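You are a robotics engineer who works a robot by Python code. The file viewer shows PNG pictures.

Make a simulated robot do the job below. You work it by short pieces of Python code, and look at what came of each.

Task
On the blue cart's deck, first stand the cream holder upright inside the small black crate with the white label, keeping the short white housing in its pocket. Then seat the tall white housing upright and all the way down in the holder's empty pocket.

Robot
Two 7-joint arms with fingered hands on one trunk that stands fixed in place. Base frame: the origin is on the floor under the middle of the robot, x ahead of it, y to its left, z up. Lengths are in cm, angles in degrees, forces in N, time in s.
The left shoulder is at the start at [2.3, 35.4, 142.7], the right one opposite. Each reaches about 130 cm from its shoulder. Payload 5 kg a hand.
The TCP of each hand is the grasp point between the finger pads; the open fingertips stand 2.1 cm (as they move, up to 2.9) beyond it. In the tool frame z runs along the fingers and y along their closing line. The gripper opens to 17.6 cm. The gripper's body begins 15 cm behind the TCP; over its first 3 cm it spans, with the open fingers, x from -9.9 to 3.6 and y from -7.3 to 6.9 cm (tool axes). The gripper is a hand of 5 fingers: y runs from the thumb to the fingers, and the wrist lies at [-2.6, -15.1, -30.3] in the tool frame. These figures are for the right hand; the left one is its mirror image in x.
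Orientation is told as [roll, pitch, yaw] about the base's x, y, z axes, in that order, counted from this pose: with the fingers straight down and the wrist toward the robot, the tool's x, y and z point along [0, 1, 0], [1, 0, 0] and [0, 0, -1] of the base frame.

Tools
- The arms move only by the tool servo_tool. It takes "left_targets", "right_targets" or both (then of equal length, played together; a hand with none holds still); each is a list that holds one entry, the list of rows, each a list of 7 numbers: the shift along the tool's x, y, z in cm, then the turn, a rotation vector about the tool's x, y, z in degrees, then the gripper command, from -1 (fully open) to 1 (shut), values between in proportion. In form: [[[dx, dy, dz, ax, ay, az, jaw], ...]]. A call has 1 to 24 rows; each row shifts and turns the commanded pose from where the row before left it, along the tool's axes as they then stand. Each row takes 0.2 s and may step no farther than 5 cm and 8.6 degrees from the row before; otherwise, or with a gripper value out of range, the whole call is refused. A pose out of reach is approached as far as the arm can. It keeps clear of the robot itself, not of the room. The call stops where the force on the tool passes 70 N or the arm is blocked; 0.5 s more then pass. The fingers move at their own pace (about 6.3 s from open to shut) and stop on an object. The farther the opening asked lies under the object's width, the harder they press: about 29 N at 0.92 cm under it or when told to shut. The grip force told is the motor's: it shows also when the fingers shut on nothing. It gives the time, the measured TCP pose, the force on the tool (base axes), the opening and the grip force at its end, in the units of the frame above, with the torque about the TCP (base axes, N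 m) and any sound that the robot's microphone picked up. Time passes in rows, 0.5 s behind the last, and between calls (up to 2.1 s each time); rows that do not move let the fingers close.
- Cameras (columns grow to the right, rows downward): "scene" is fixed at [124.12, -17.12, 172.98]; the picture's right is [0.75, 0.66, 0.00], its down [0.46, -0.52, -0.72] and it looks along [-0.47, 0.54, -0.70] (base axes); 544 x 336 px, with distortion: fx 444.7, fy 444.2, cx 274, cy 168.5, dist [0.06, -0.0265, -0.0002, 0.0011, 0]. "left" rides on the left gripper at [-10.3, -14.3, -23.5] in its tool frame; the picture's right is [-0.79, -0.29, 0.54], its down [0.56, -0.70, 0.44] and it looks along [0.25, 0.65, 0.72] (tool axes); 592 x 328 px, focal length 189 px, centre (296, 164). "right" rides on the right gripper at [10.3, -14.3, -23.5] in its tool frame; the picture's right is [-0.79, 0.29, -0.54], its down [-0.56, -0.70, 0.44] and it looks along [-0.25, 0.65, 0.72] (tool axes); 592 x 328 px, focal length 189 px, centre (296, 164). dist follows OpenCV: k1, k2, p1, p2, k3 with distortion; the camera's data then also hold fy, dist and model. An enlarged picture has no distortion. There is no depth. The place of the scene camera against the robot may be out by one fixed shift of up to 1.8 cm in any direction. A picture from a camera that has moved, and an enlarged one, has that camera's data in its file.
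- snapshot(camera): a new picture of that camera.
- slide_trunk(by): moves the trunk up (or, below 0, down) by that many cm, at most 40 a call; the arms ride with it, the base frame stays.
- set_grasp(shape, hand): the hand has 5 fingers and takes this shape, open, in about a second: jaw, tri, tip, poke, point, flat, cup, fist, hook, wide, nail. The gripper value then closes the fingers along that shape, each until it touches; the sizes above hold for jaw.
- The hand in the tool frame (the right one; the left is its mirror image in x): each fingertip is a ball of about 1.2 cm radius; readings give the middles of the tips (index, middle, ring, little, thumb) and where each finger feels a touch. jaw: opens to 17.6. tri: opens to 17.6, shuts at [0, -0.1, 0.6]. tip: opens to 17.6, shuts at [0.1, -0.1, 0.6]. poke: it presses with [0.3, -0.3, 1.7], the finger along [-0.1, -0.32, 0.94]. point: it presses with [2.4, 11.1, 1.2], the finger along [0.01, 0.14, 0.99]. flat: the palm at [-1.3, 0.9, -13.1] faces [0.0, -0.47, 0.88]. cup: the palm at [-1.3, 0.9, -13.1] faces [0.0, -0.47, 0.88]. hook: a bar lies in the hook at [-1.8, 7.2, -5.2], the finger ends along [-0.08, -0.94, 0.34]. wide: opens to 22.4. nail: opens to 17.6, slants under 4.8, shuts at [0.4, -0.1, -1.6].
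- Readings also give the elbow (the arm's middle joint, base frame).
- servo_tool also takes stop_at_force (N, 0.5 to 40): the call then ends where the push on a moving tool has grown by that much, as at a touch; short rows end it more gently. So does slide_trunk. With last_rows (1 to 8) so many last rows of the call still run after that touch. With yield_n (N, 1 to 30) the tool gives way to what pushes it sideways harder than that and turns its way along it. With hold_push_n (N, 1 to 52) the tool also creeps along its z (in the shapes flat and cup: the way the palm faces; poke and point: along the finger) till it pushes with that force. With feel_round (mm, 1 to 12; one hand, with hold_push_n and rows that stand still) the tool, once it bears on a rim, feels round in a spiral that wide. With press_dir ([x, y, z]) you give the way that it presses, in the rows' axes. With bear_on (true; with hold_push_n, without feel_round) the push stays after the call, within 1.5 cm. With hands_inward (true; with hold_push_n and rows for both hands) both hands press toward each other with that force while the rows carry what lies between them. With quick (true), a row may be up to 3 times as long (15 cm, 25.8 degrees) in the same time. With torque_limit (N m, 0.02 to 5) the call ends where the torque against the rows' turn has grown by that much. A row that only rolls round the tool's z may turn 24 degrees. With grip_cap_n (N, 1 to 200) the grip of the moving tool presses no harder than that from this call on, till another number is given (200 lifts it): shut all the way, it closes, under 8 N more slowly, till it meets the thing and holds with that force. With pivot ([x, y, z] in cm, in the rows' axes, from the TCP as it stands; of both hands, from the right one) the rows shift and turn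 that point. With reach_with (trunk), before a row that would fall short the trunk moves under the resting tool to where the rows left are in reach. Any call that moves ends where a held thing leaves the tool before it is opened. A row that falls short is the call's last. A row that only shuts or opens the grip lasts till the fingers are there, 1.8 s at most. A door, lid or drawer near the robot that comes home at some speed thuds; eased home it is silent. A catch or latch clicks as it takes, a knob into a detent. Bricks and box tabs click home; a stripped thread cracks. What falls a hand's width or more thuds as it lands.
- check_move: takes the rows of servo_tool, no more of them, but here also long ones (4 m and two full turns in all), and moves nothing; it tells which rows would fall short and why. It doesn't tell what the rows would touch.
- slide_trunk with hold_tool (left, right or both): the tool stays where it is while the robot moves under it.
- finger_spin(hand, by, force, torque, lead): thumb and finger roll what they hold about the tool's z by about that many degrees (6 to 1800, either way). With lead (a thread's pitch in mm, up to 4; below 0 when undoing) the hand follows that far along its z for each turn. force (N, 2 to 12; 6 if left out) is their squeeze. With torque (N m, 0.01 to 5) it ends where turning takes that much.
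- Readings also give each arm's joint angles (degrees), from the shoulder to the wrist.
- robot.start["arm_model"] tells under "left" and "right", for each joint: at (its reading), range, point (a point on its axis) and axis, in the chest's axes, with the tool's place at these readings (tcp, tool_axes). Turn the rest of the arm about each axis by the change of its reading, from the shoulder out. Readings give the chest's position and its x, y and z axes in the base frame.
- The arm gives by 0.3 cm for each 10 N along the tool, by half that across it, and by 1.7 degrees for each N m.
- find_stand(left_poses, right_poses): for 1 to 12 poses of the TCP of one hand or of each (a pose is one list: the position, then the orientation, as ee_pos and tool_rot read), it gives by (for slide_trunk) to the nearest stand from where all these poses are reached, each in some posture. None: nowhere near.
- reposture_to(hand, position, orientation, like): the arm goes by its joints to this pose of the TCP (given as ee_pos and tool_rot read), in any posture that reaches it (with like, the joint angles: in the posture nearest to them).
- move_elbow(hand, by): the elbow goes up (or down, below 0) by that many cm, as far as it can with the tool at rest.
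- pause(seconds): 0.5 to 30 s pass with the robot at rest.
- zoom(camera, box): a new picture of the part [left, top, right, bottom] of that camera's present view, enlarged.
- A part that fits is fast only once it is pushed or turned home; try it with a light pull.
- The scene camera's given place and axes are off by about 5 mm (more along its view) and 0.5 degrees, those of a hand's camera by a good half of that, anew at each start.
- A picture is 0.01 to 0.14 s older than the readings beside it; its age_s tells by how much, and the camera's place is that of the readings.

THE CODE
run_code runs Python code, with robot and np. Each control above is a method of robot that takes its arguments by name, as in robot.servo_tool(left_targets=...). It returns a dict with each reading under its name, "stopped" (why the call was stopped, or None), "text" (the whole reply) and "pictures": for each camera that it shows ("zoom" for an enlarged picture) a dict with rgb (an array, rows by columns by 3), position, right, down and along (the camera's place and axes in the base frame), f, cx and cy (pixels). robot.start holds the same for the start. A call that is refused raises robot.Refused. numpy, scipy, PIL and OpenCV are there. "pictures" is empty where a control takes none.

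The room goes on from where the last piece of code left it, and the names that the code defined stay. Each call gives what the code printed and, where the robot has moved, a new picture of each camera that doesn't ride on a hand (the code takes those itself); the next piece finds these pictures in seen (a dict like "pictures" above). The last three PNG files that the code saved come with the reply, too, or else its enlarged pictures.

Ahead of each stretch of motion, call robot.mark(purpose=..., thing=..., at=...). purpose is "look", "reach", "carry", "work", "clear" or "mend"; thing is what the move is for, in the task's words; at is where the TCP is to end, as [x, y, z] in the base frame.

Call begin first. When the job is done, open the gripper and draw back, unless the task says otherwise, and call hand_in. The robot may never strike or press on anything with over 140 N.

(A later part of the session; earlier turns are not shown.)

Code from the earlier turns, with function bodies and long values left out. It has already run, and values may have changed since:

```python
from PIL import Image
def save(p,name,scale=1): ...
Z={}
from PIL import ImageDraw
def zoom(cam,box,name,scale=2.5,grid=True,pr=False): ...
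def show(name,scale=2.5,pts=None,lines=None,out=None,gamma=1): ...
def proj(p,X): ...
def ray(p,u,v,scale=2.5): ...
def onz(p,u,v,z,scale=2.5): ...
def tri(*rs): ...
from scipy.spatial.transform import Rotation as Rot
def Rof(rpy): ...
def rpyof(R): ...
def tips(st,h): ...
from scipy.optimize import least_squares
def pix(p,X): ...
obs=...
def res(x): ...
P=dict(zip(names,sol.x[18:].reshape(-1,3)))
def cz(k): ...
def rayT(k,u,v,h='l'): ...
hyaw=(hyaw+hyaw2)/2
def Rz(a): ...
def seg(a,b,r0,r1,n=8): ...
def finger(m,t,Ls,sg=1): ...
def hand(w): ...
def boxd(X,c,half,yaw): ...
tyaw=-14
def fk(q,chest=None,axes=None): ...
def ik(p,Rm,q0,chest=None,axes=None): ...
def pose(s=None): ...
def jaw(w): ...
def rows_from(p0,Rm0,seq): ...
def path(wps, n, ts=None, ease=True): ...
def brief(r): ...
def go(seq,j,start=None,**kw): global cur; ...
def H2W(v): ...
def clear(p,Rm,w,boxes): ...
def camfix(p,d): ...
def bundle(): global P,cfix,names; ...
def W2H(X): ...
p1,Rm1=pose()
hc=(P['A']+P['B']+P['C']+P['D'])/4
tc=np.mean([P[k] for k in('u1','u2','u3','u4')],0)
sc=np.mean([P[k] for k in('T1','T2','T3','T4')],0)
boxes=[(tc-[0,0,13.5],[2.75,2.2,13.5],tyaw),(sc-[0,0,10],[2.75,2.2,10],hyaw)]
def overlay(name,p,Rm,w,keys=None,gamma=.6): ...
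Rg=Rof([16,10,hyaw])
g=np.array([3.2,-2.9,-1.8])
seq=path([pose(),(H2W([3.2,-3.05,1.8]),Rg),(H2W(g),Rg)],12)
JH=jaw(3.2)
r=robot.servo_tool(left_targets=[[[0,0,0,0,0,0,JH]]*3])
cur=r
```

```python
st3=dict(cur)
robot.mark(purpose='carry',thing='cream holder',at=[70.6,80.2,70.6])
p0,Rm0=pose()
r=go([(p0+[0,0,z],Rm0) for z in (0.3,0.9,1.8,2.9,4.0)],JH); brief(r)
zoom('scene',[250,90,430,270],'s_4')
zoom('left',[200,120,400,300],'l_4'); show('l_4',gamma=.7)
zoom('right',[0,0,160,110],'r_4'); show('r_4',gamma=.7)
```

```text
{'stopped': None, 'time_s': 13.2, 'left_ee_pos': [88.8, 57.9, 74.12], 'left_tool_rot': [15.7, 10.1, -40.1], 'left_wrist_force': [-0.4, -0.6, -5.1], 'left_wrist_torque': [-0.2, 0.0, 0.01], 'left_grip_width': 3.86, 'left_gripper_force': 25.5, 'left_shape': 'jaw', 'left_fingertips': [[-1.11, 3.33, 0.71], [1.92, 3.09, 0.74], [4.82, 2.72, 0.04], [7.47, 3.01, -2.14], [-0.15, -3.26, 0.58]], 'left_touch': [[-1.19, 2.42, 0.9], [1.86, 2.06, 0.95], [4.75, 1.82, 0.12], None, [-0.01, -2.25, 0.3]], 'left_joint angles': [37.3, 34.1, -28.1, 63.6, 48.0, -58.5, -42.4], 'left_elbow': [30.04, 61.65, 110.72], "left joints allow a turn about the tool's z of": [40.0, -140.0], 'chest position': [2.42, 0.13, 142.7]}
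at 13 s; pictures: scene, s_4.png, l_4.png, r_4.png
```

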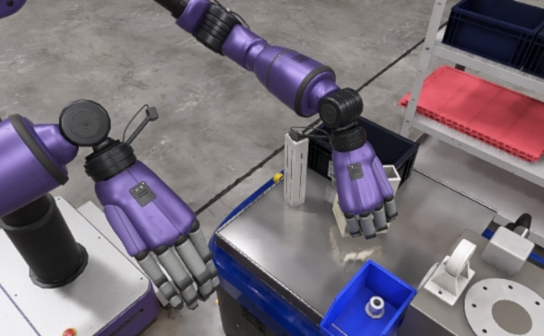

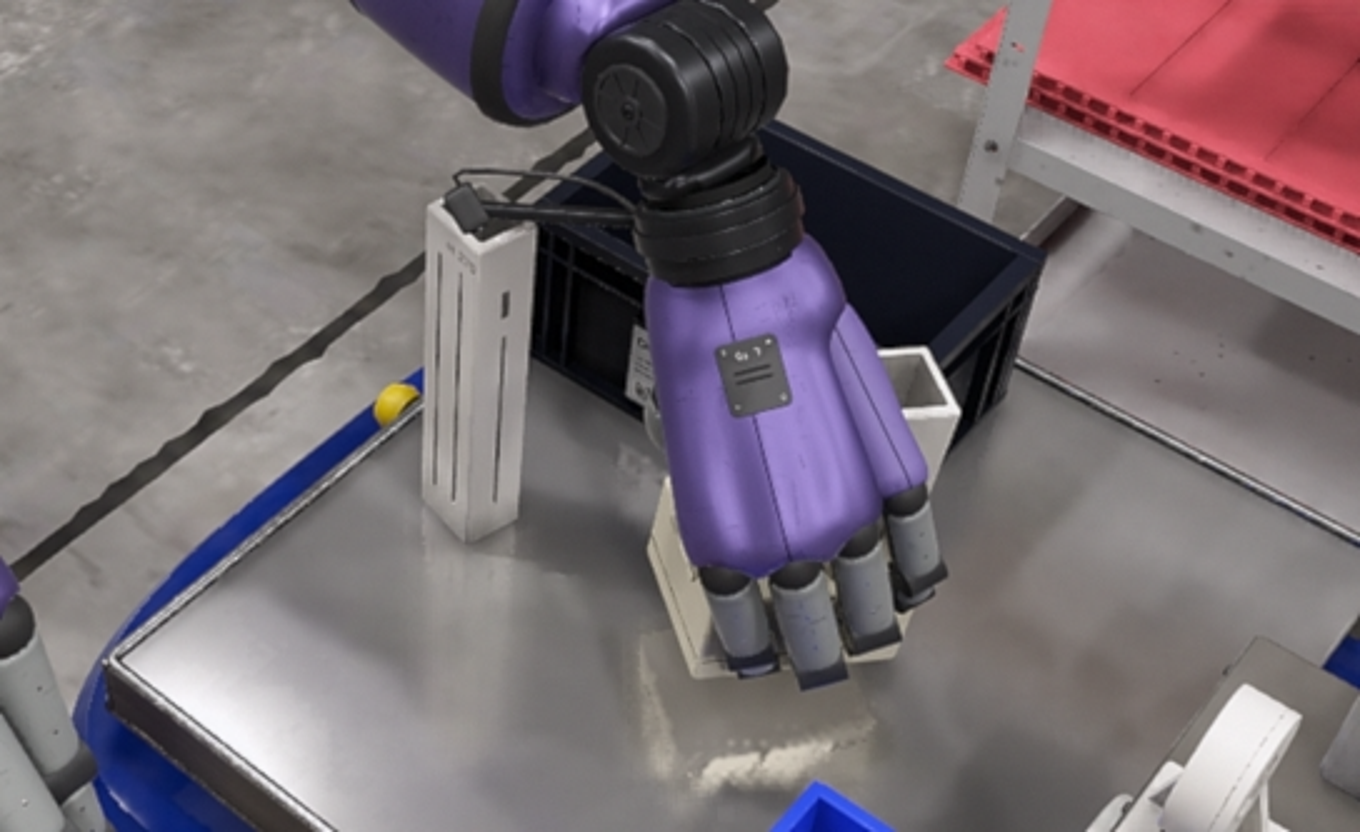

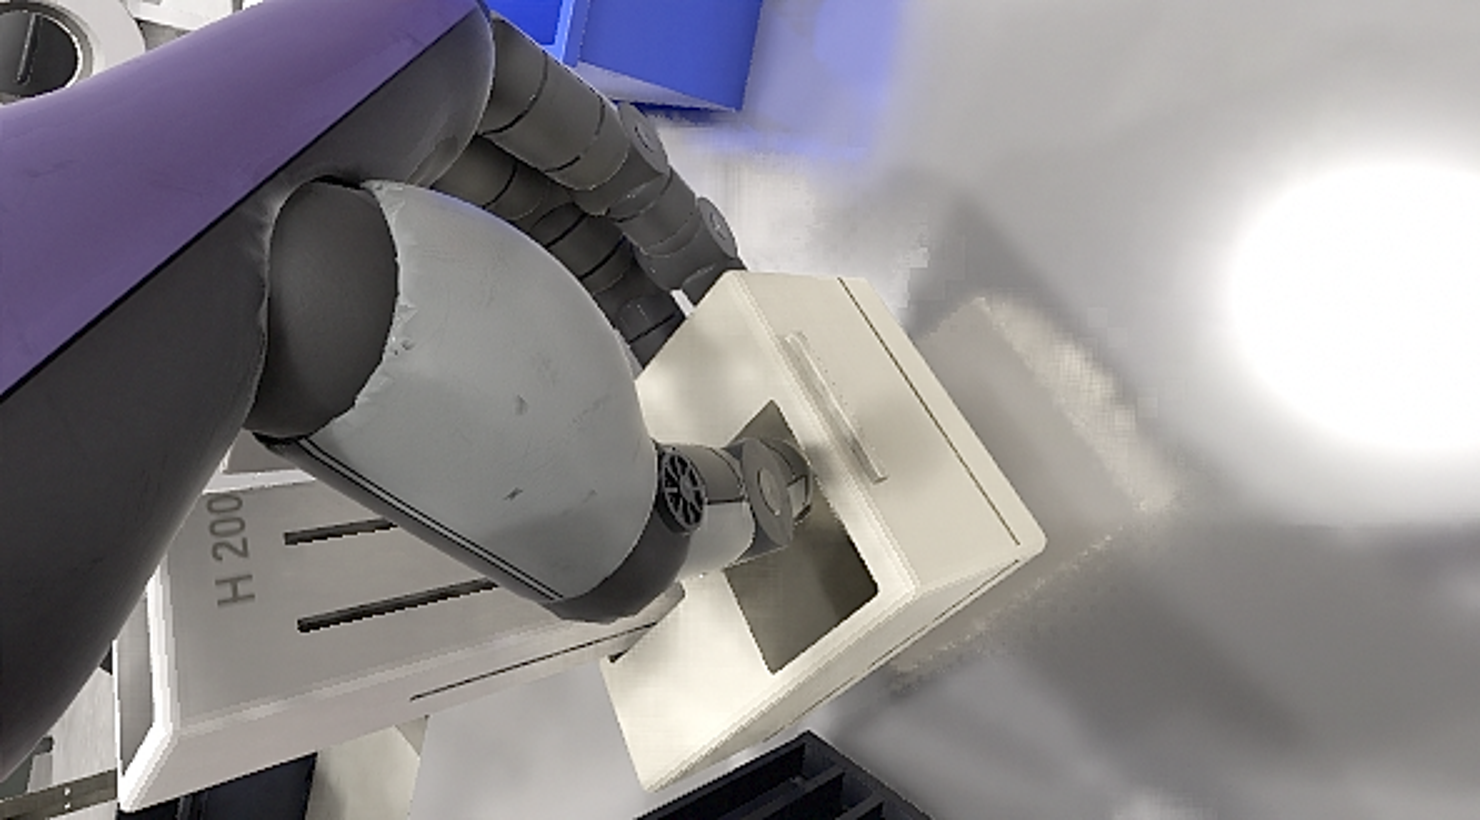

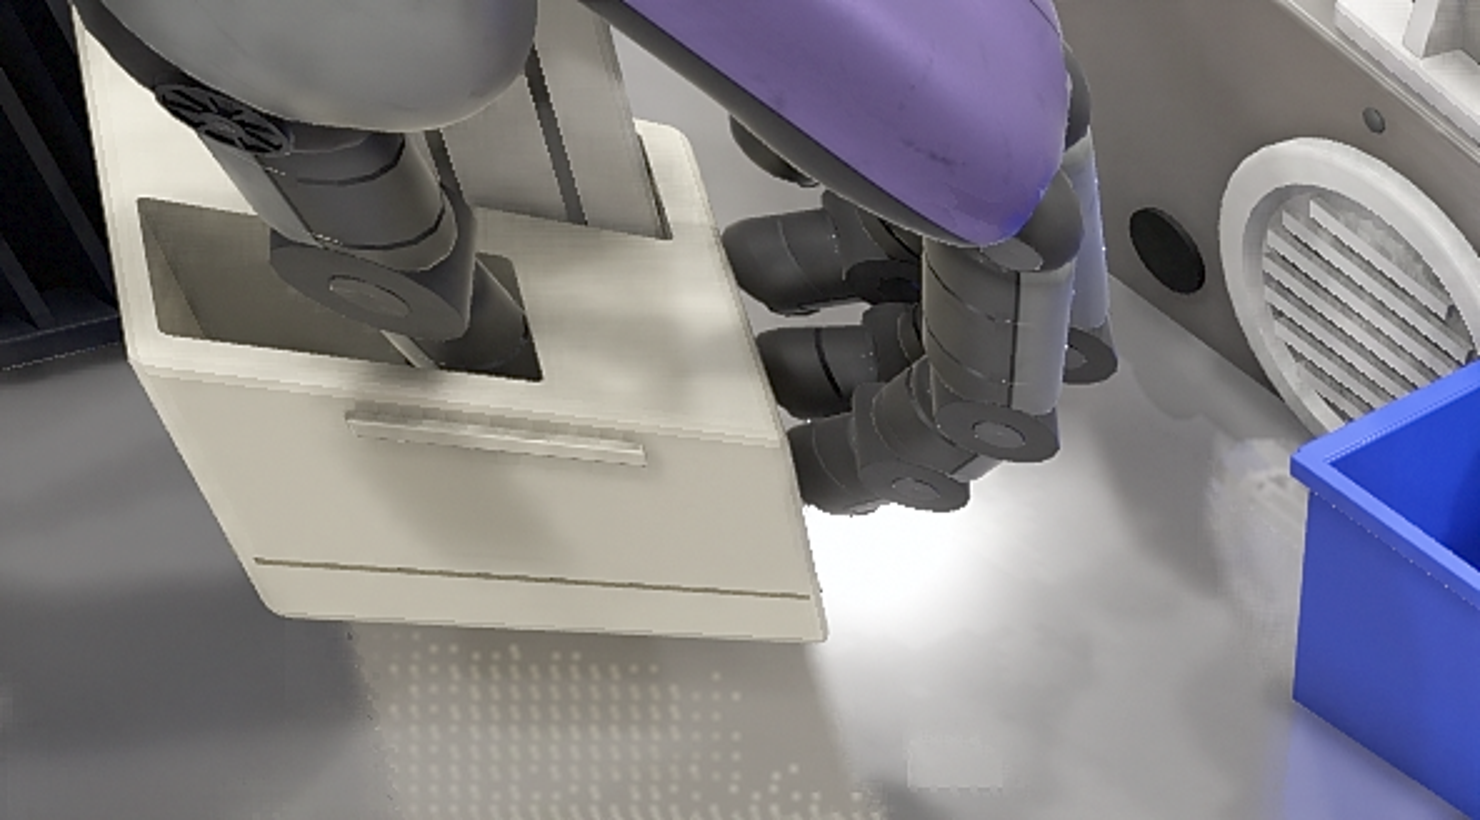

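```python
HM={'P1':(-4.84,-5.83,0),'P2':(1.05,-5.83,0),'P3':(1.05,-1,0),'P4':(-4.84,-1,0),'Q2':(4.31,1.03,0),'Q1':(-1.56,1.0,0),'Q4':(-1.56,5.83,0),'Q3':(4.31,5.83,0),'A':(-5.3,-6.62,-.24),'B':(5.32,-6.62,-.25),'C':(5.34,6.64,-.1),'D':(-5.36,6.57,-.17),'Ab':(-5.32,-6.59,-7.5),'Bb':(5.28,-6.53,-7.5)}
def pnp(M,ob,p0,Rm0):
    def f(x):
        Rm=Rot.from_rotvec(x[3:]).as_matrix()@Rm0
        return np.concatenate([pix(cz(k),x[:3]+Rm@np.array(M[n]))-(u,v) for k,n,u,v in ob])
    s=least_squares(f,np.r_[p0,0,0,0]); print('rms',np.sqrt(np.mean(s.fun**2)))
    return s.x[:3],Rot.from_rotvec(s.x[3:]).as_matrix()@Rm0
def eul(Rm): return Rot.from_matrix(Rm).as_euler('xyz',degrees=True)
ob=[('l_4',n,u,v) for n,u,v in [('P1',880,594),('P2',774,399),('P4',774,674),('A',918,588),('B',727,270),('D',648,793),('Ab',1048,546)]]+[('r_4',n,u,v) for n,u,v in [('P1',160,333),('P2',544,382),('P3',511,258),('P4',135,197),('Q2',673,240),('A',130,362),('B',783,443),('Ab',272,615),('Bb',829,643)]]
hp,hR=pnp(HM,ob,hc+[0,0,4],Rz(hyaw)); print(hp,eul(hR))
p0,Rm0=pose(); rel_p=Rm0.T@(hp-p0); rel_R=Rm0.T@hR
print('tool in holder',hR.T@(p0-hp),rpyof(hR.T@Rm0))
Sc=cz('s_crate'); zt=P['K1'][2]
KI=[onz(Sc,*q,zt) for q in [(274,287),(524,91),(1099,374),(866,608)]]; KO=[onz(Sc,*q,zt) for q in [(220,290),(516,61),(1153,374)]]
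print(KI,KO)
def tool_for(hp,hR): 
    Rm=hR@rel_R.T; return hp-Rm@rel_p,Rm
for xc in (66.8,67.3,68):
  for yw in (0,-2):
    p,Rm=tool_for(np.array([xc,83.1,72.4]),Rz(yw)); 
    H=hand(4.1); W={k:np.c_[v[:,:3]@Rm.T+p,v[:,3]] for k,v in H.items()}
    def ext(V):
        dz=np.maximum(V[:,2]-79.05,0); ok=dz<V[:,3]
        return (V[ok,1]-np.sqrt(V[ok,3]**2-dz[ok]**2)).min()
    print(xc,yw,p,rpyof(Rm),clear(p,Rm,4.1,boxes[:1]),ext(W['index']),ext(W['thumb']),p+Rm@[-10.3,-14.3,-23.5])
```

```text
rms 2.8301751636468744
[88.01 62.37 75.68] [ -4.3    0.46 -37.95]
tool in holder [ 3.39 -2.92 -1.75] [20.08  9.77 -1.41]
[array([60.47, 73.75, 79.02]), array([60.53, 90.43, 79.02]), array([87.06, 90.6 , 79.02]), array([87.07, 73.94, 79.02])] [array([59.01, 72.21, 79.02]), array([59.1 , 91.88, 79.02]), array([88.59, 91.97, 79.02])]
66.8 0 [70.19 80.18 70.65] [20.08  9.77 -1.41] [3.5] 73.57874250938855 74.39425880287956 [58.81 62.72 91.34]
66.8 -2 [70.08 80.07 70.65] [20.08  9.77 -3.41] [4.3] 73.23760532317031 74.43732262178868 [58.1  63.01 91.34]
67.3 0 [70.69 80.18 70.65] [20.08  9.77 -1.41] [3.1] 73.57874250938855 74.39425880287956 [59.31 62.72 91.34]
67.3 -2 [70.58 80.07 70.65] [20.08  9.77 -3.41] [3.8] 73.23760532317031 74.43732262178868 [58.6  63.01 91.34]
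68 0 [71.39 80.18 70.65] [20.08  9.77 -1.41] [2.4] 73.57874250938855 74.39425880287956 [60.01 62.72 91.34]
68 -2 [71.28 80.07 70.65] [20.08  9.77 -3.41] [3.2] 73.23760532317031 74.43732262178868 [59.3  63.01 91.34]
at 13 s; pictures: none, as the robot has not moved
```

```python
crate=(np.array([73.8,82.1,71.75]),[14.9,9.9,7.3],0.3)
gs=np.array([[a,b,c] for a in np.linspace(-5.35,5.35,7) for b in np.linspace(-6.9,6.9,9) for c in(-7.5,-5,-2.5,0)])
Rc=Rof([16,10,0.2])
p0,Rm0=pose()
seq=path([(p0,Rm0),([88.4,57.9,84],Rof([16,10,-37])),([85,62.5,89.6],Rof([16,10,-27])),([76,74,90.2],Rof([16,10,-7])),([70.6,79.4,88],Rc)],24)
mn=[]
for p,Rm in seq:
    X=(gs@rel_R.T+rel_p)@Rm.T+p
    mn.append([boxd(X,*crate).min(),boxd(X,*boxes[0]).min()]+clear(p,Rm,4.1,[boxes[0],crate]))
mn=np.array(mn); print(mn.T)
JH=jaw(2.8)
rows=rows_from(p0,Rm0,[(a,b,JH) for a,b in seq])
t=robot.check_move(left_targets=[rows])['text']; print(t)
if mn.min()>1.2 and 'every row' in t:
    r=go(seq,JH); brief(r)
    zoom('scene',[260,30,440,200],'s_5'); show('s_5',gamma=.6)
    zoom('left',[200,120,400,300],'l_5'); show('l_5',gamma=.7)
    p=robot.snapshot(camera='left')['pictures']['left']; Z['l_5w']=p; show('l_5w',gamma=.6)
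```

```text
[[ 1.19  1.19  1.2   1.34  1.35  1.49  1.64  1.39  1.93  3.45  4.16  4.31
   4.44  4.55  4.63  4.68  4.71  4.71  4.51  4.11  3.64  3.19  2.8   2.52]
 [10.04 10.02  9.98  9.93  9.85  9.74  9.6   9.21  8.35  7.38  6.65  6.23
   6.25  6.8   7.72  8.64  9.47 10.2  10.93 11.68 12.4  13.05 13.59 13.97]
 [ 4.8   5.7   6.9   8.3   9.8  11.4  11.8  11.7  11.3  10.9  10.4   9.8
   9.5   9.6  10.   10.7  11.5  12.4  13.   13.4  13.8  14.   14.2  14.4 ]
 [10.7  10.7  10.8  10.8  11.   11.3  11.8  12.3  12.5  12.4  12.   11.4
  10.4   9.7   9.3   8.8   8.5   8.5   8.3   7.9   7.4   7.    6.6   6.3 ]]
every row is in reach
left fingertips at the last pose, as now bent (base frame): [[73.6, 78.5, 86.6], [73.5, 81.4, 87.4], [73.5, 84.0, 89.0], [74.1, 86.0, 91.7], [67.2, 79.4, 88.2]]
at 13 s; pictures: scene
```

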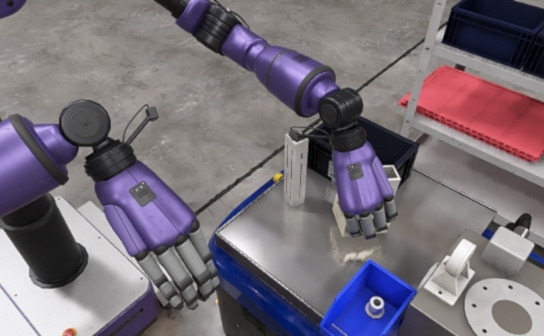

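```python
seq=path([(p0,Rm0),([88.4,57.4,84.8],Rof([16,10,-36])),([85,62,89.8],Rof([16,10,-26])),([76,74,90.2],Rof([16,10,-7])),([70.6,79.4,88],Rc)],24)
mn=np.array([boxd((gs@rel_R.T+rel_p)@Rm.T+p,*crate).min() for p,Rm in seq]); print(mn)
assert mn.min()>1.1
r=go(seq,JH); brief(r)
zoom('scene',[260,30,440,200],'s_5'); show('s_5',gamma=.6)
zoom('left',[200,120,400,300],'l_5'); show('l_5',gamma=.7)
p=robot.snapshot(camera='left')['pictures']['left']; Z['l_5w']=p; show('l_5w',gamma=.6)
```

```text
[1.28 1.4  1.51 1.74 1.83 2.   2.17 2.09 2.37 3.66 4.36 4.45 4.53 4.61
 4.66 4.7  4.71 4.72 4.53 4.13 3.65 3.19 2.8  2.52]
{'stopped': None, 'time_s': 19.0, 'left_ee_pos': [70.59, 79.32, 88.02], 'left_tool_rot': [16.4, 10.0, 0.1], 'left_wrist_force': [-0.1, 0.0, -4.4], 'left_wrist_torque': [-0.15, -0.14, -0.04], 'left_grip_width': 3.86, 'left_gripper_force': 29.1, 'left_shape': 'jaw', 'left_fingertips': [[-1.11, 3.33, 0.71], [1.92, 3.09, 0.74], [4.83, 2.81, 0.07], [7.47, 3.01, -2.14], [-0.15, -3.26, 0.58]], 'left_touch': [[-1.17, 2.37, 0.95], [1.82, 2.0, 0.83], [4.72, 1.82, 0.12], None, [-0.04, -2.17, 0.28]], 'left_joint angles': [15.7, 55.3, -9.0, 92.7, 39.3, -72.6, 2.2], 'left_elbow': [13.22, 75.95, 115.92], "left joints allow a turn about the tool's z of": [100.0, -160.0], 'chest position': [2.38, 0.13, 142.7]}
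at 19 s; pictures: scene, s_5.png, l_5.png, l_5w.png
```

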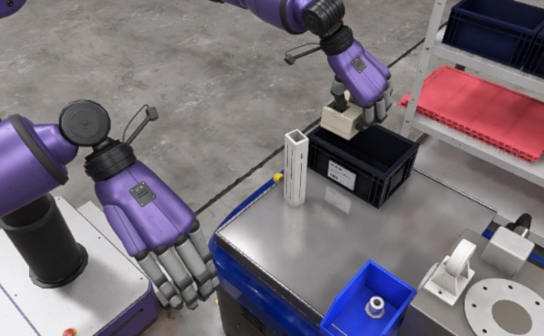

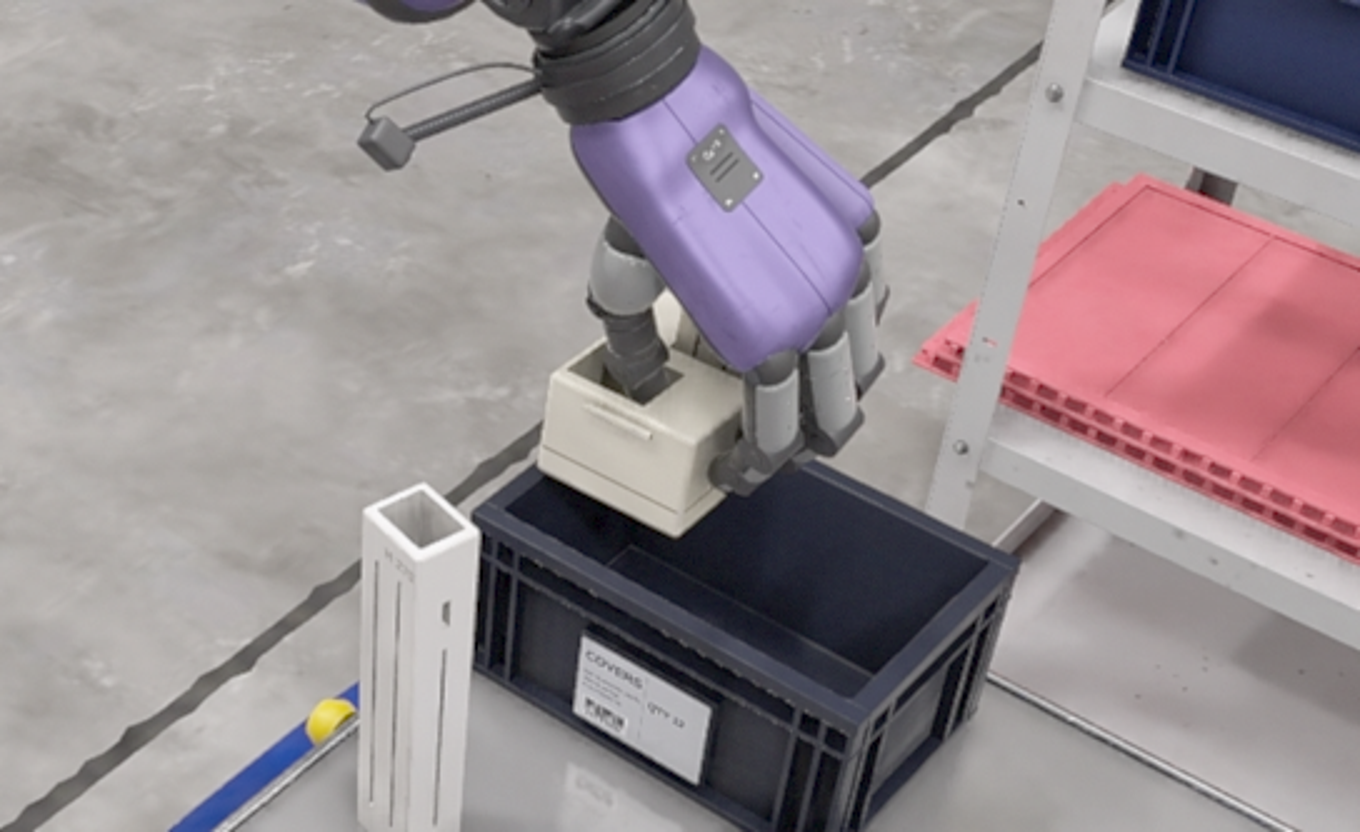

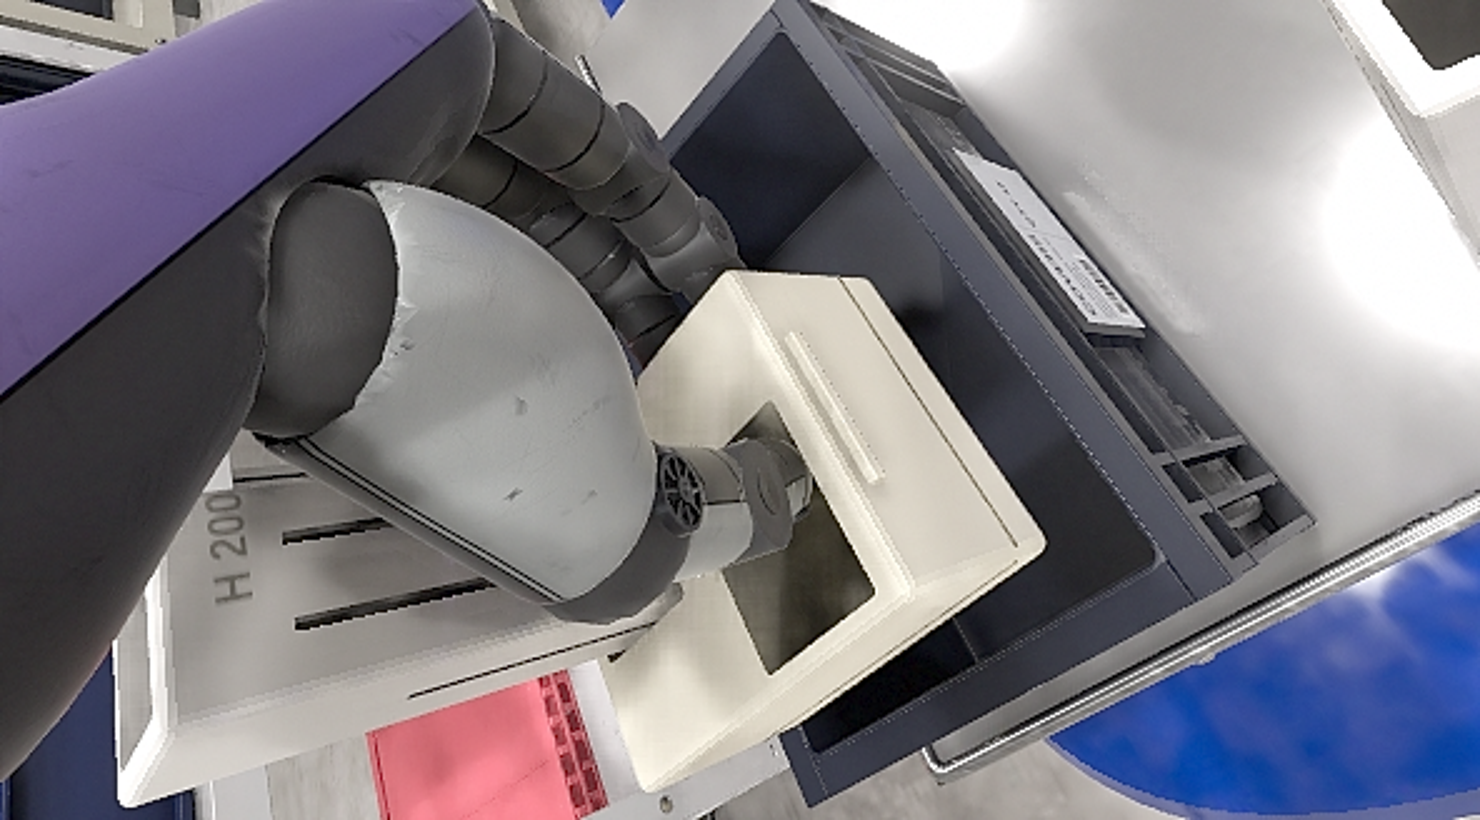

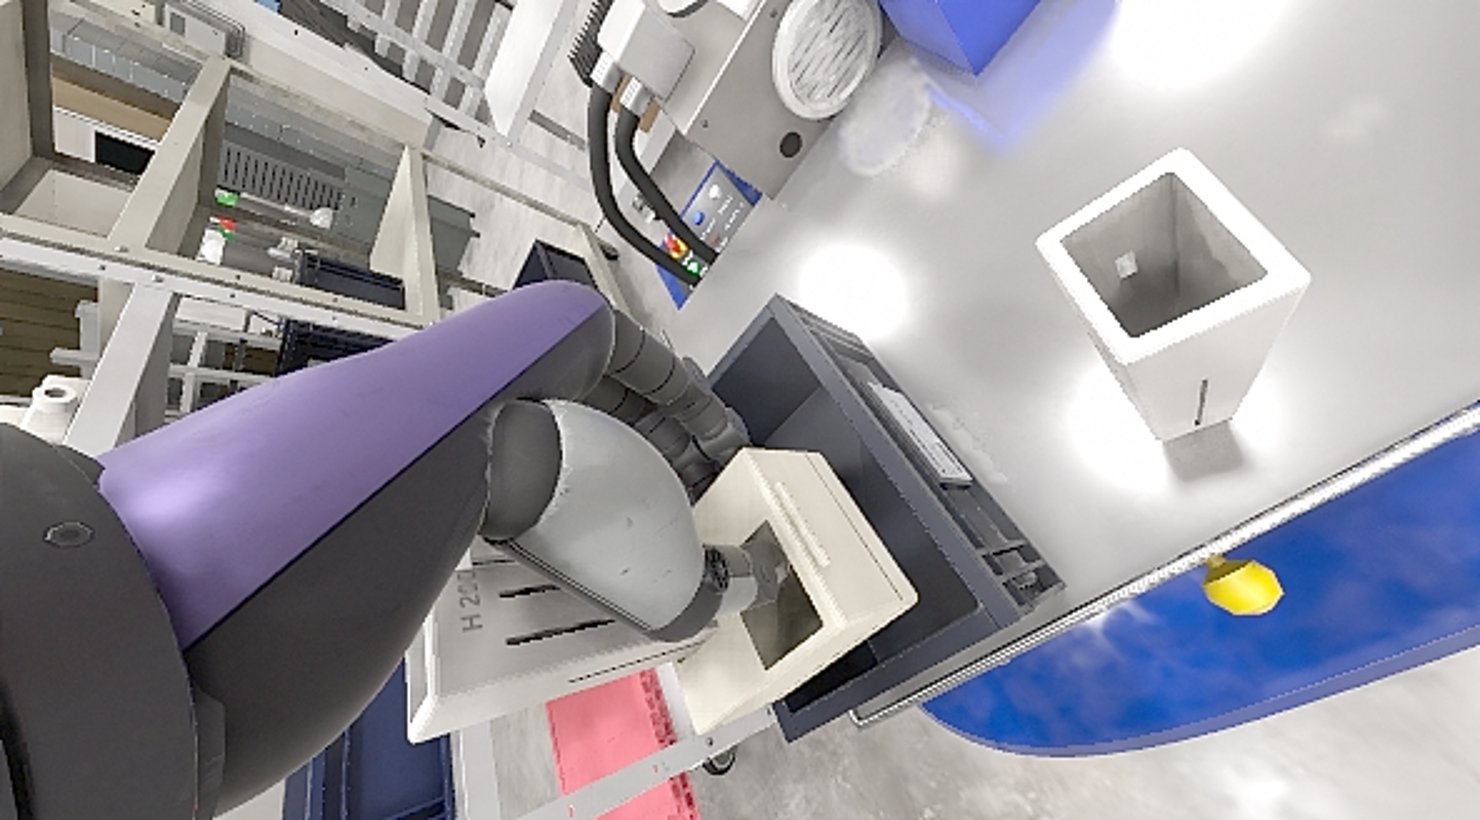

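```python
st5=dict(cur)
obs['k1']=[('s_crate',274,287),('l_5',1162,559)]
obs['k2']=[('s_crate',524,91),('l_5',817,757)]
obs['k4']=[('s_crate',866,608),('l_5',783,29)]
obs['K2']=[('s_crate',516,61),('l_5',810,808)]
obs['K1'].append(('l_5',1233,580))
for n,u,v in [('u1',1270,273),('u2',1170,170),('u3',1059,243),('u4',1133,339),('bin',976,75)]: obs[n].append(('l_5w',u,v))
bundle()
for n in('k1','k2','k4','K1','K2','u1','u2','u3','u4','P1','P3','Ab'): print(n,P[n])
print([onz(cz('l_5'),872,154,z) for z in (64.7,65,65.3)],[onz(cz('s_crate'),493,347,z) for z in (64.7,65,65.3)])
ob=[('l_5',n,u,v) for n,u,v in [('P1',877,593),('P2',773,399),('P4',772,675),('A',915,588),('B',727,270),('D',646,793),('Ab',1048,546)]]+[('s_5',n,u,v) for n,u,v in [('P1',567,370),('P2',642,406),('P3',686,375),('A',551,376),('Ab',538,467),('Bb',675,538)]]
hp,hR=pnp(HM,ob,np.array([67,82,90.]),Rz(0)); print(hp,eul(hR))
p0,Rm0=pose(); rel_p=Rm0.T@(hp-p0); rel_R=Rm0.T@hR
print('tool in holder',hR.T@(p0-hp),rpyof(hR.T@Rm0))
for rr,yw,y in [(16,0,80.0),(16,0,80.1),(16.5,0,80.05),(17,0,80.1)]:
    p=np.array([70.6,y,70.75]);Rm=Rof([rr,10,yw]); X=(gs@rel_R.T+rel_p)@Rm.T+p
    W={k:np.c_[v[:,:3]@Rm.T+p,v[:,3]] for k,v in hand(4.1).items()}
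    print(rr,yw,y,X.min(0),X.max(0),ext(W['index']),ext(W['thumb']),clear(p,Rm,4.1,boxes[:1]))
zoom('left',[400,45,540,185],'l_5t')
zoom('scene',[305,70,400,150],'s_5z'); show('s_5z',gamma=.7)
```

```text
[[ 0.15 -0.48  0.14 -0.79 -0.29 -0.26]
 [ 0.41 -0.31 -0.07  0.11 -0.17  0.18]
 [-0.16 -0.06  0.15  0.08 -0.07 -0.05]] 22.327699553608582
k1 [60.48 73.6  79.01]
k2 [60.44 90.57 78.78]
k4 [87.17 73.61 79.22]
K1 [59.07 72.12 79.01]
K2 [59.03 91.98 78.81]
u1 [63.56 56.93 91.51]
u2 [67.66 55.9  91.5 ]
u3 [68.38 59.11 91.54]
u4 [64.33 60.05 91.49]
P1 [80.78 60.83 71.99]
P3 [88.41 60.77 72.05]
Ab [79.92 60.57 64.5 ]
[array([87.38, 78.77, 64.7 ]), array([87.2 , 78.66, 65.  ]), array([87.02, 78.56, 65.3 ])] [array([60.6 , 90.66, 64.7 ]), array([60.78, 90.36, 65.  ]), array([60.95, 90.06, 65.3 ])]
rms 1.7539890709817998
[67.29 82.15 89.66] [-3.87  0.49  2.16]
tool in holder [ 3.2  -2.83 -1.81] [20.34  9.63 -1.4 ]
16 0 80.0 [61.65 75.21 64.33] [72.91 89.91 72.93] 74.4414971515365 74.93743095065572 [3.1]
16 0 80.1 [61.65 75.31 64.33] [72.91 90.01 72.93] 74.54149715153649 75.03743095065572 [3.2]
16.5 0 80.05 [61.67 75.31 64.41] [72.9  89.95 72.89] 74.40779405664142 74.89677862680475 [3.0]
17 0 80.1 [61.68 75.42 64.49] [72.9  89.99 72.85] 74.37517338059166 74.85656365903763 [3.0]
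at 19 s; pictures: l_5t.png, s_5z.png
```

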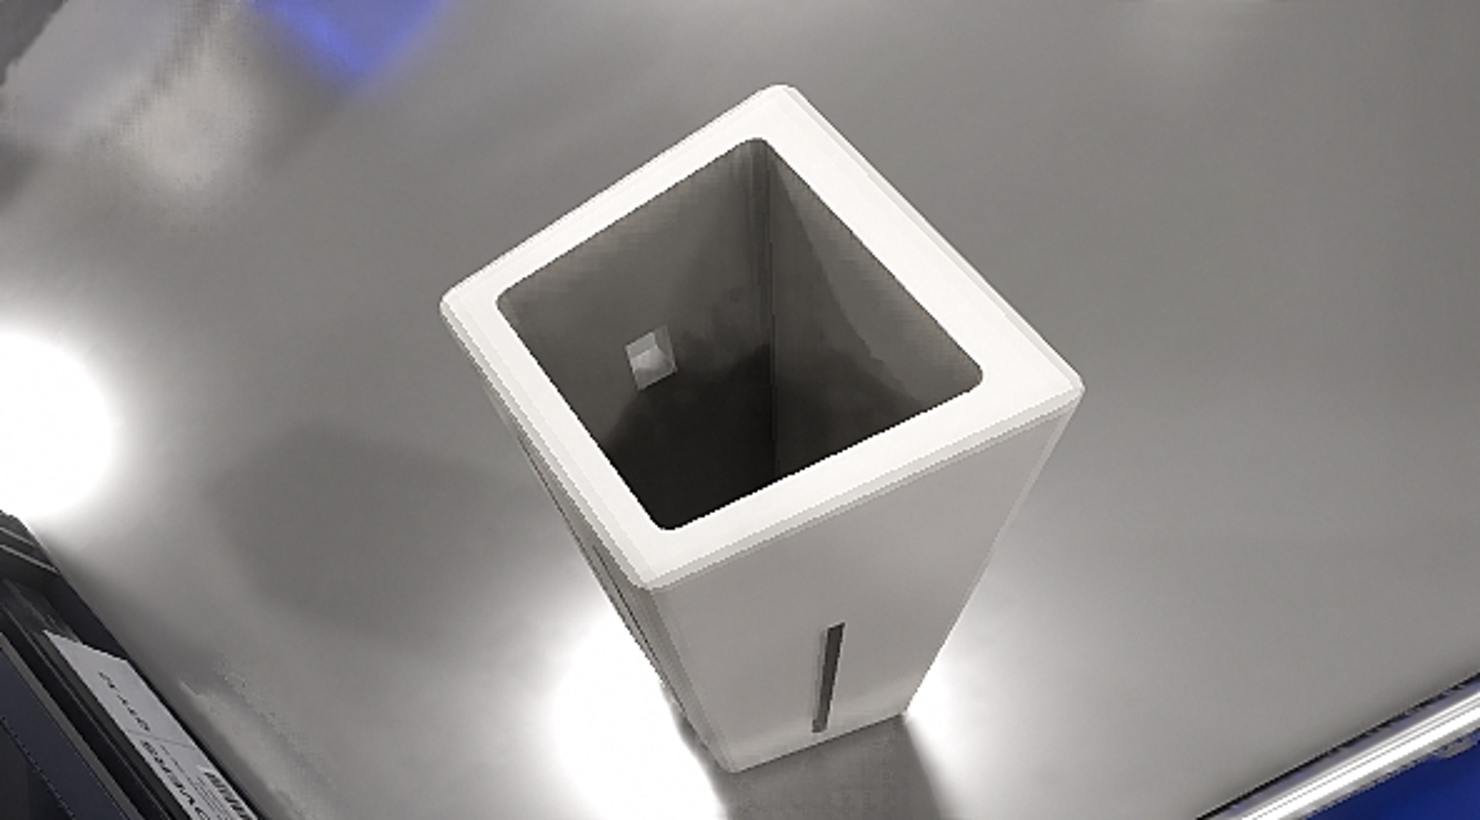

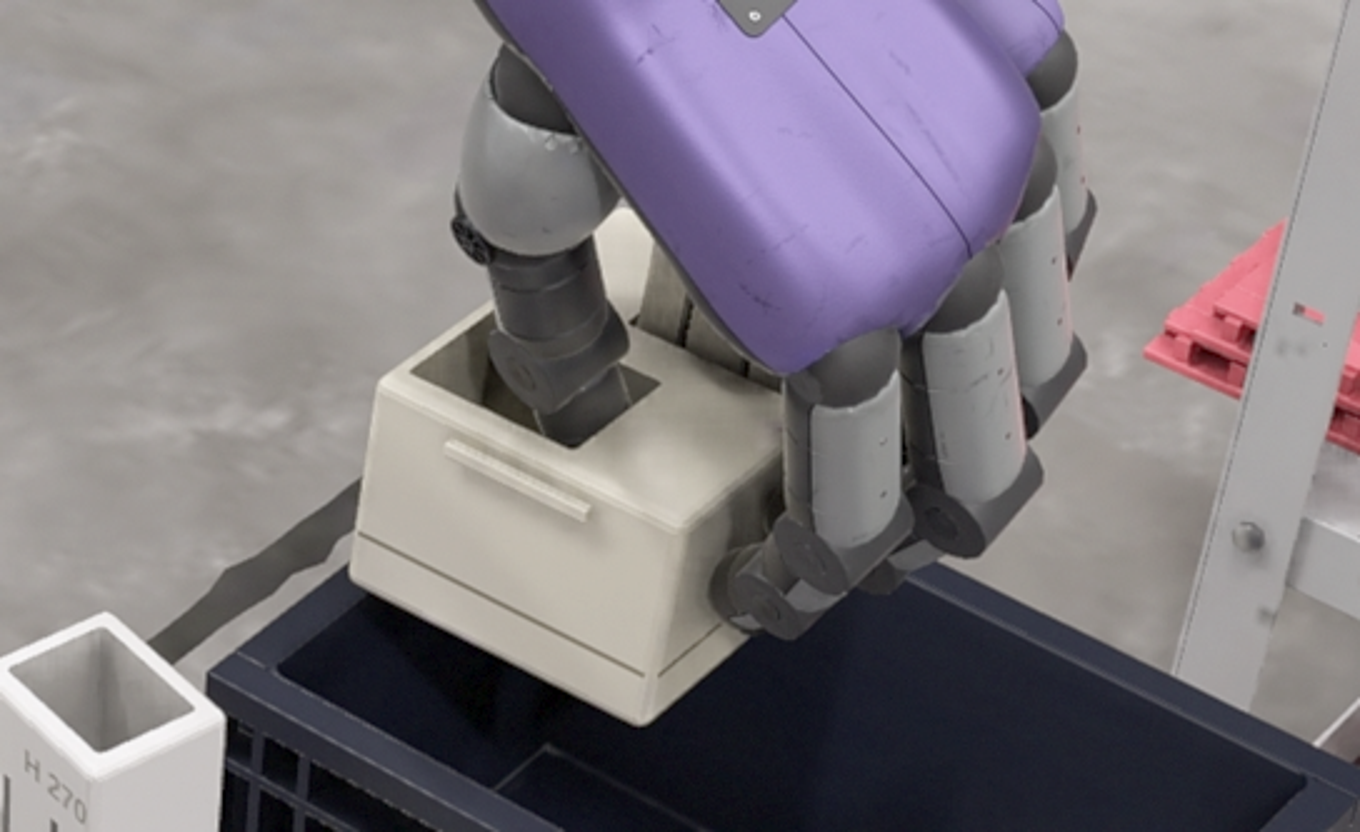

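```python
robot.mark(purpose='carry',thing='cream holder',at=[70.7,79.9,70.4])
Rc=Rof([16.3,10,0])
r=go(path([pose(),([70.7,79.6,76],Rc)],10),JH); brief(r)
if r['stopped'] is None and abs(r['left_wrist_force'][2]+4.7)<2:
    zs=[75.5,75,74.5,74,73.5,73,72.5,72.1,71.7,71.4,71.15,70.95,70.75,70.6,70.45,70.3,70.2]
    r=go([(np.array([70.7,np.interp(z,[72,76],[79.92,79.6]),z]),Rc) for z in zs],JH,stop_at_force=6); brief(r)
zoom('scene',[270,70,430,200],'s_6'); show('s_6',gamma=.6)
zoom('left',[200,120,400,300],'l_6'); show('l_6',gamma=.6)
```

```text
{'stopped': None, 'time_s': 21.6, 'left_ee_pos': [70.54, 79.66, 76.07], 'left_tool_rot': [16.4, 10.0, 0.1], 'left_wrist_force': [0.3, -0.2, -4.4], 'left_wrist_torque': [-0.14, -0.15, 0.02], 'left_grip_width': 3.98, 'left_gripper_force': 29.2, 'left_shape': 'jaw', 'left_fingertips': [[-1.05, 3.22, 0.66], [1.8, 3.12, 0.62], [4.83, 2.81, 0.07], [7.47, 3.01, -2.14], [-0.07, -3.32, 0.55]], 'left_touch': [[-1.09, 2.3, 0.78], [1.76, 2.03, 0.8], [4.69, 1.87, 0.11], None, [0.17, -2.34, 0.35]], 'left_joint angles': [13.8, 49.9, -12.3, 83.7, 34.4, -62.4, 0.7], 'left_elbow': [13.27, 73.21, 111.55], "left joints allow a turn about the tool's z of": [80.0, -140.0], 'chest position': [2.33, -0.01, 142.7]}
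{'stopped': "stopped in row 16 (left hand): the force on the tool changed by as much as was asked; the commanded pose now lies on the row's line, as far along as the tool got", 'time_s': 25.4, 'left_ee_pos': [70.74, 79.74, 70.87], 'left_tool_rot': [17.0, 9.7, 0.2], 'left_wrist_force': [-0.4, 0.7, -1.8], 'left_wrist_torque': [0.08, -0.1, 0.0], 'left_grip_width': 4.0, 'left_gripper_force': 28.7, 'left_shape': 'jaw', 'left_fingertips': [[-1.05, 3.22, 0.66], [1.92, 3.02, 0.63], [4.77, 2.74, 0.09], [7.47, 3.01, -2.14], [-0.04, -3.4, 0.54]], 'left_touch': [[-1.12, 2.26, 0.82], [1.79, 1.97, 0.65], [4.69, 1.7, 0.22], None, [-0.07, -2.28, 0.27]], 'left_joint angles': [13.9, 47.1, -13.9, 78.6, 31.8, -57.4, -0.2], 'left_elbow': [13.56, 71.28, 109.81], "left joints allow a turn about the tool's z of": [70.0, -120.0], 'chest position': [2.32, -0.02, 142.7]}
at 25 s; pictures: scene, s_6.png, l_6.png
```

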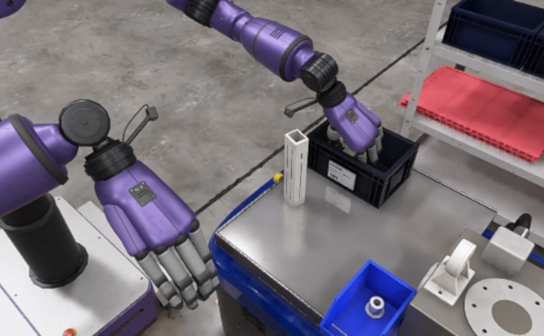

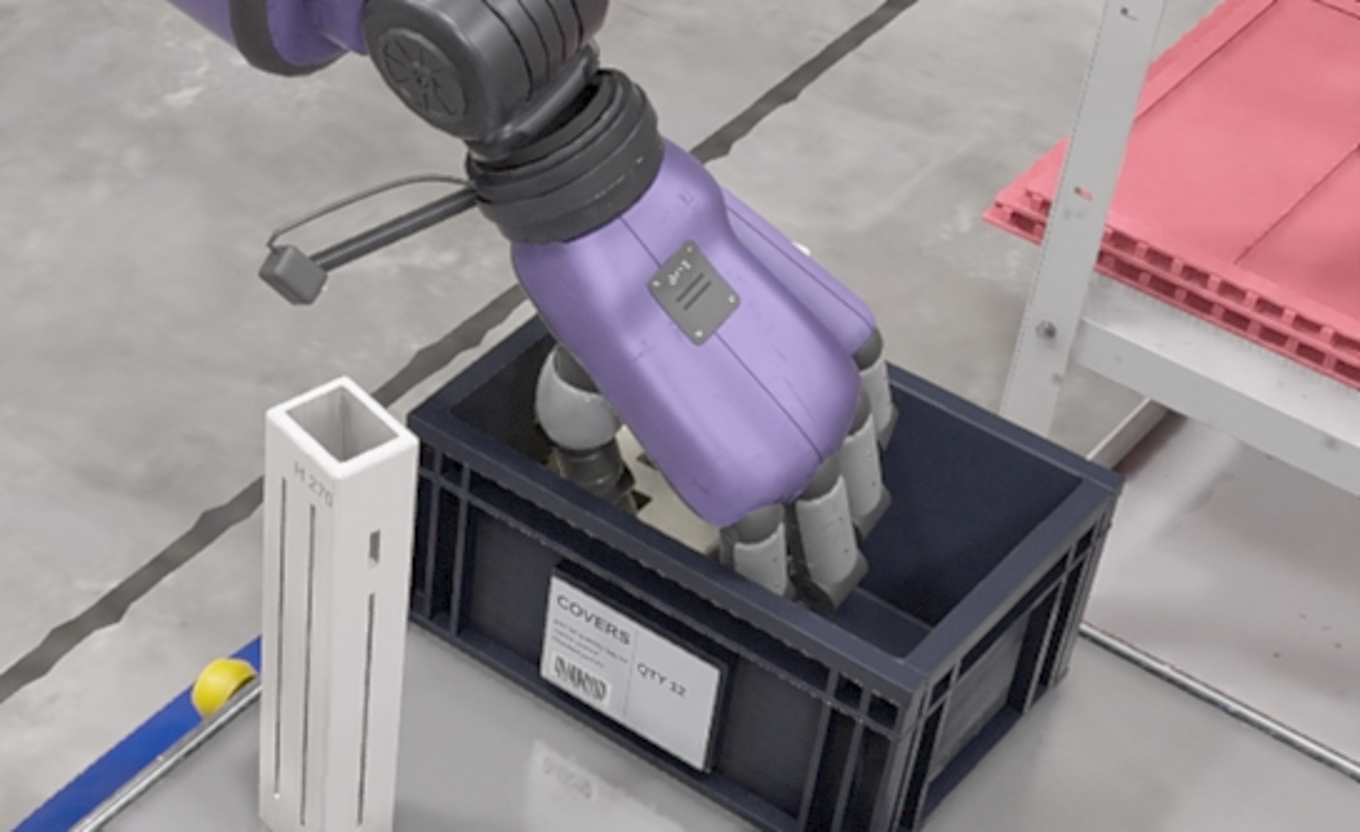

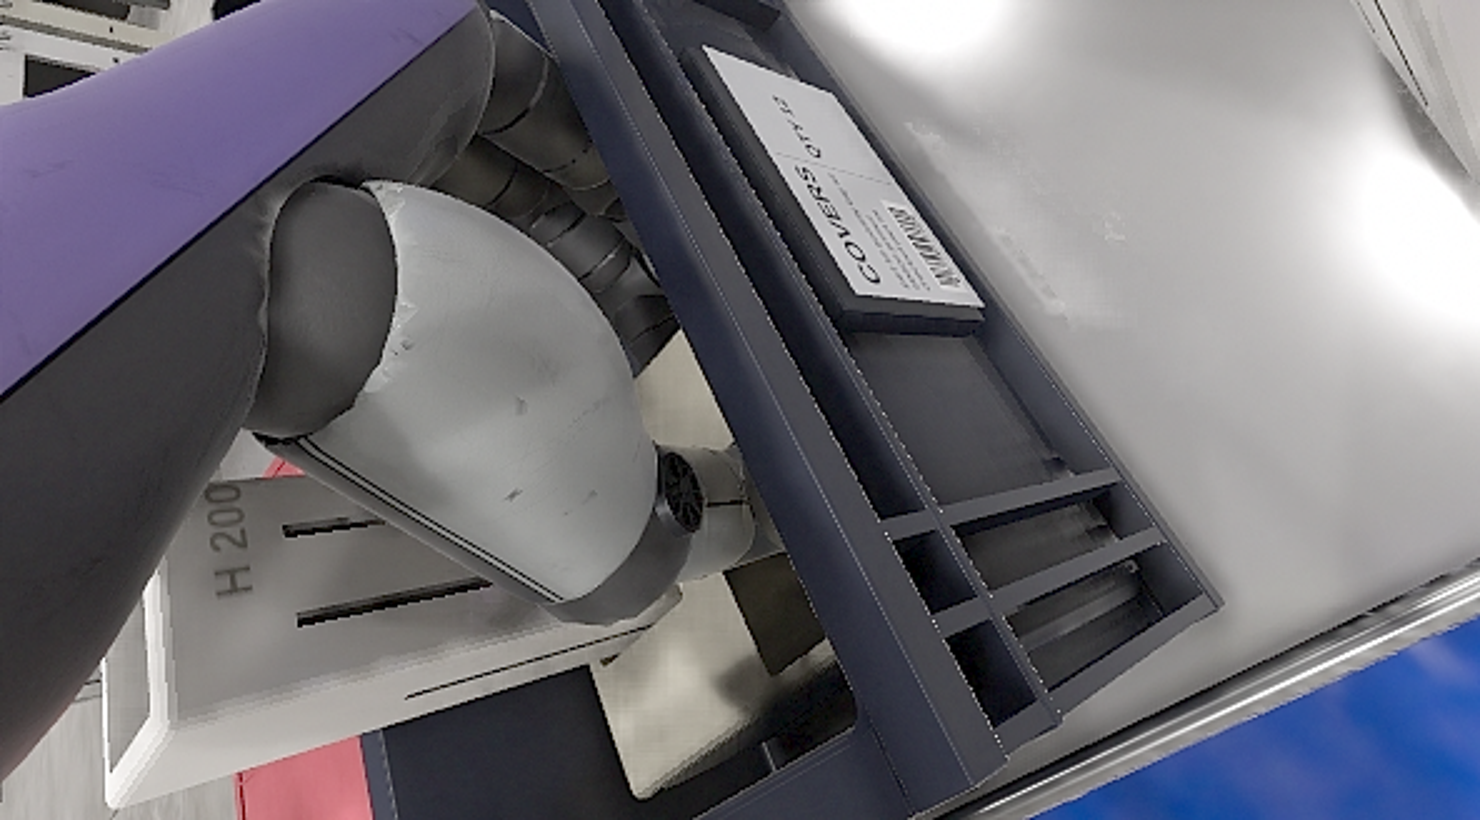

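```python
p0,Rm0=pose()
robot.mark(purpose='clear',thing='cream holder',at=[70.7,78.5,90.0])
r=go([(p0+[0,0,-.15],Rm0),(p0+[0,0,-.15],Rm0),(p0+[0,0,-.15],Rm0)],[JH,jaw(6.2),jaw(6.2)]); brief(r)
print(tips(cur,'left'))
zoom('scene',[270,70,430,200],'s_7'); show('s_7',gamma=.6)
zoom('left',[200,120,400,300],'l_7'); show('l_7',gamma=.6)
```

```text
{'stopped': None, 'time_s': 27.5, 'left_ee_pos': [70.68, 79.79, 70.71], 'left_tool_rot': [16.1, 10.1, 0.0], 'left_wrist_force': [-0.1, 1.3, 0.0], 'left_mean force': [-0.3, 0.15, 0.09], 'left_wrist_torque': [-0.01, 0.02, 0.04], 'left_grip_width': 5.91, 'left_gripper_force': 0.0, 'left_shape': 'jaw', 'left_fingertips': [[-1.03, 4.27, 0.72], [1.9, 4.28, 0.64], [4.77, 4.4, 0.09], [7.51, 4.76, -2.17], [0.0, -4.51, 0.54]], 'left_joint angles': [14.2, 47.0, -13.9, 77.9, 33.0, -57.4, -1.1], 'left_elbow': [13.98, 71.24, 109.67], "left joints allow a turn about the tool's z of": [70.0, -120.0], 'chest position': [2.32, -0.03, 142.7]}
[[74.71 79.   69.  ]
 [74.88 81.79 69.87]
 [75.23 84.4  71.16]
 [76.1  86.4  73.98]
 [66.15 79.94 70.99]]
at 28 s; pictures: scene, s_7.png, l_7.png
```

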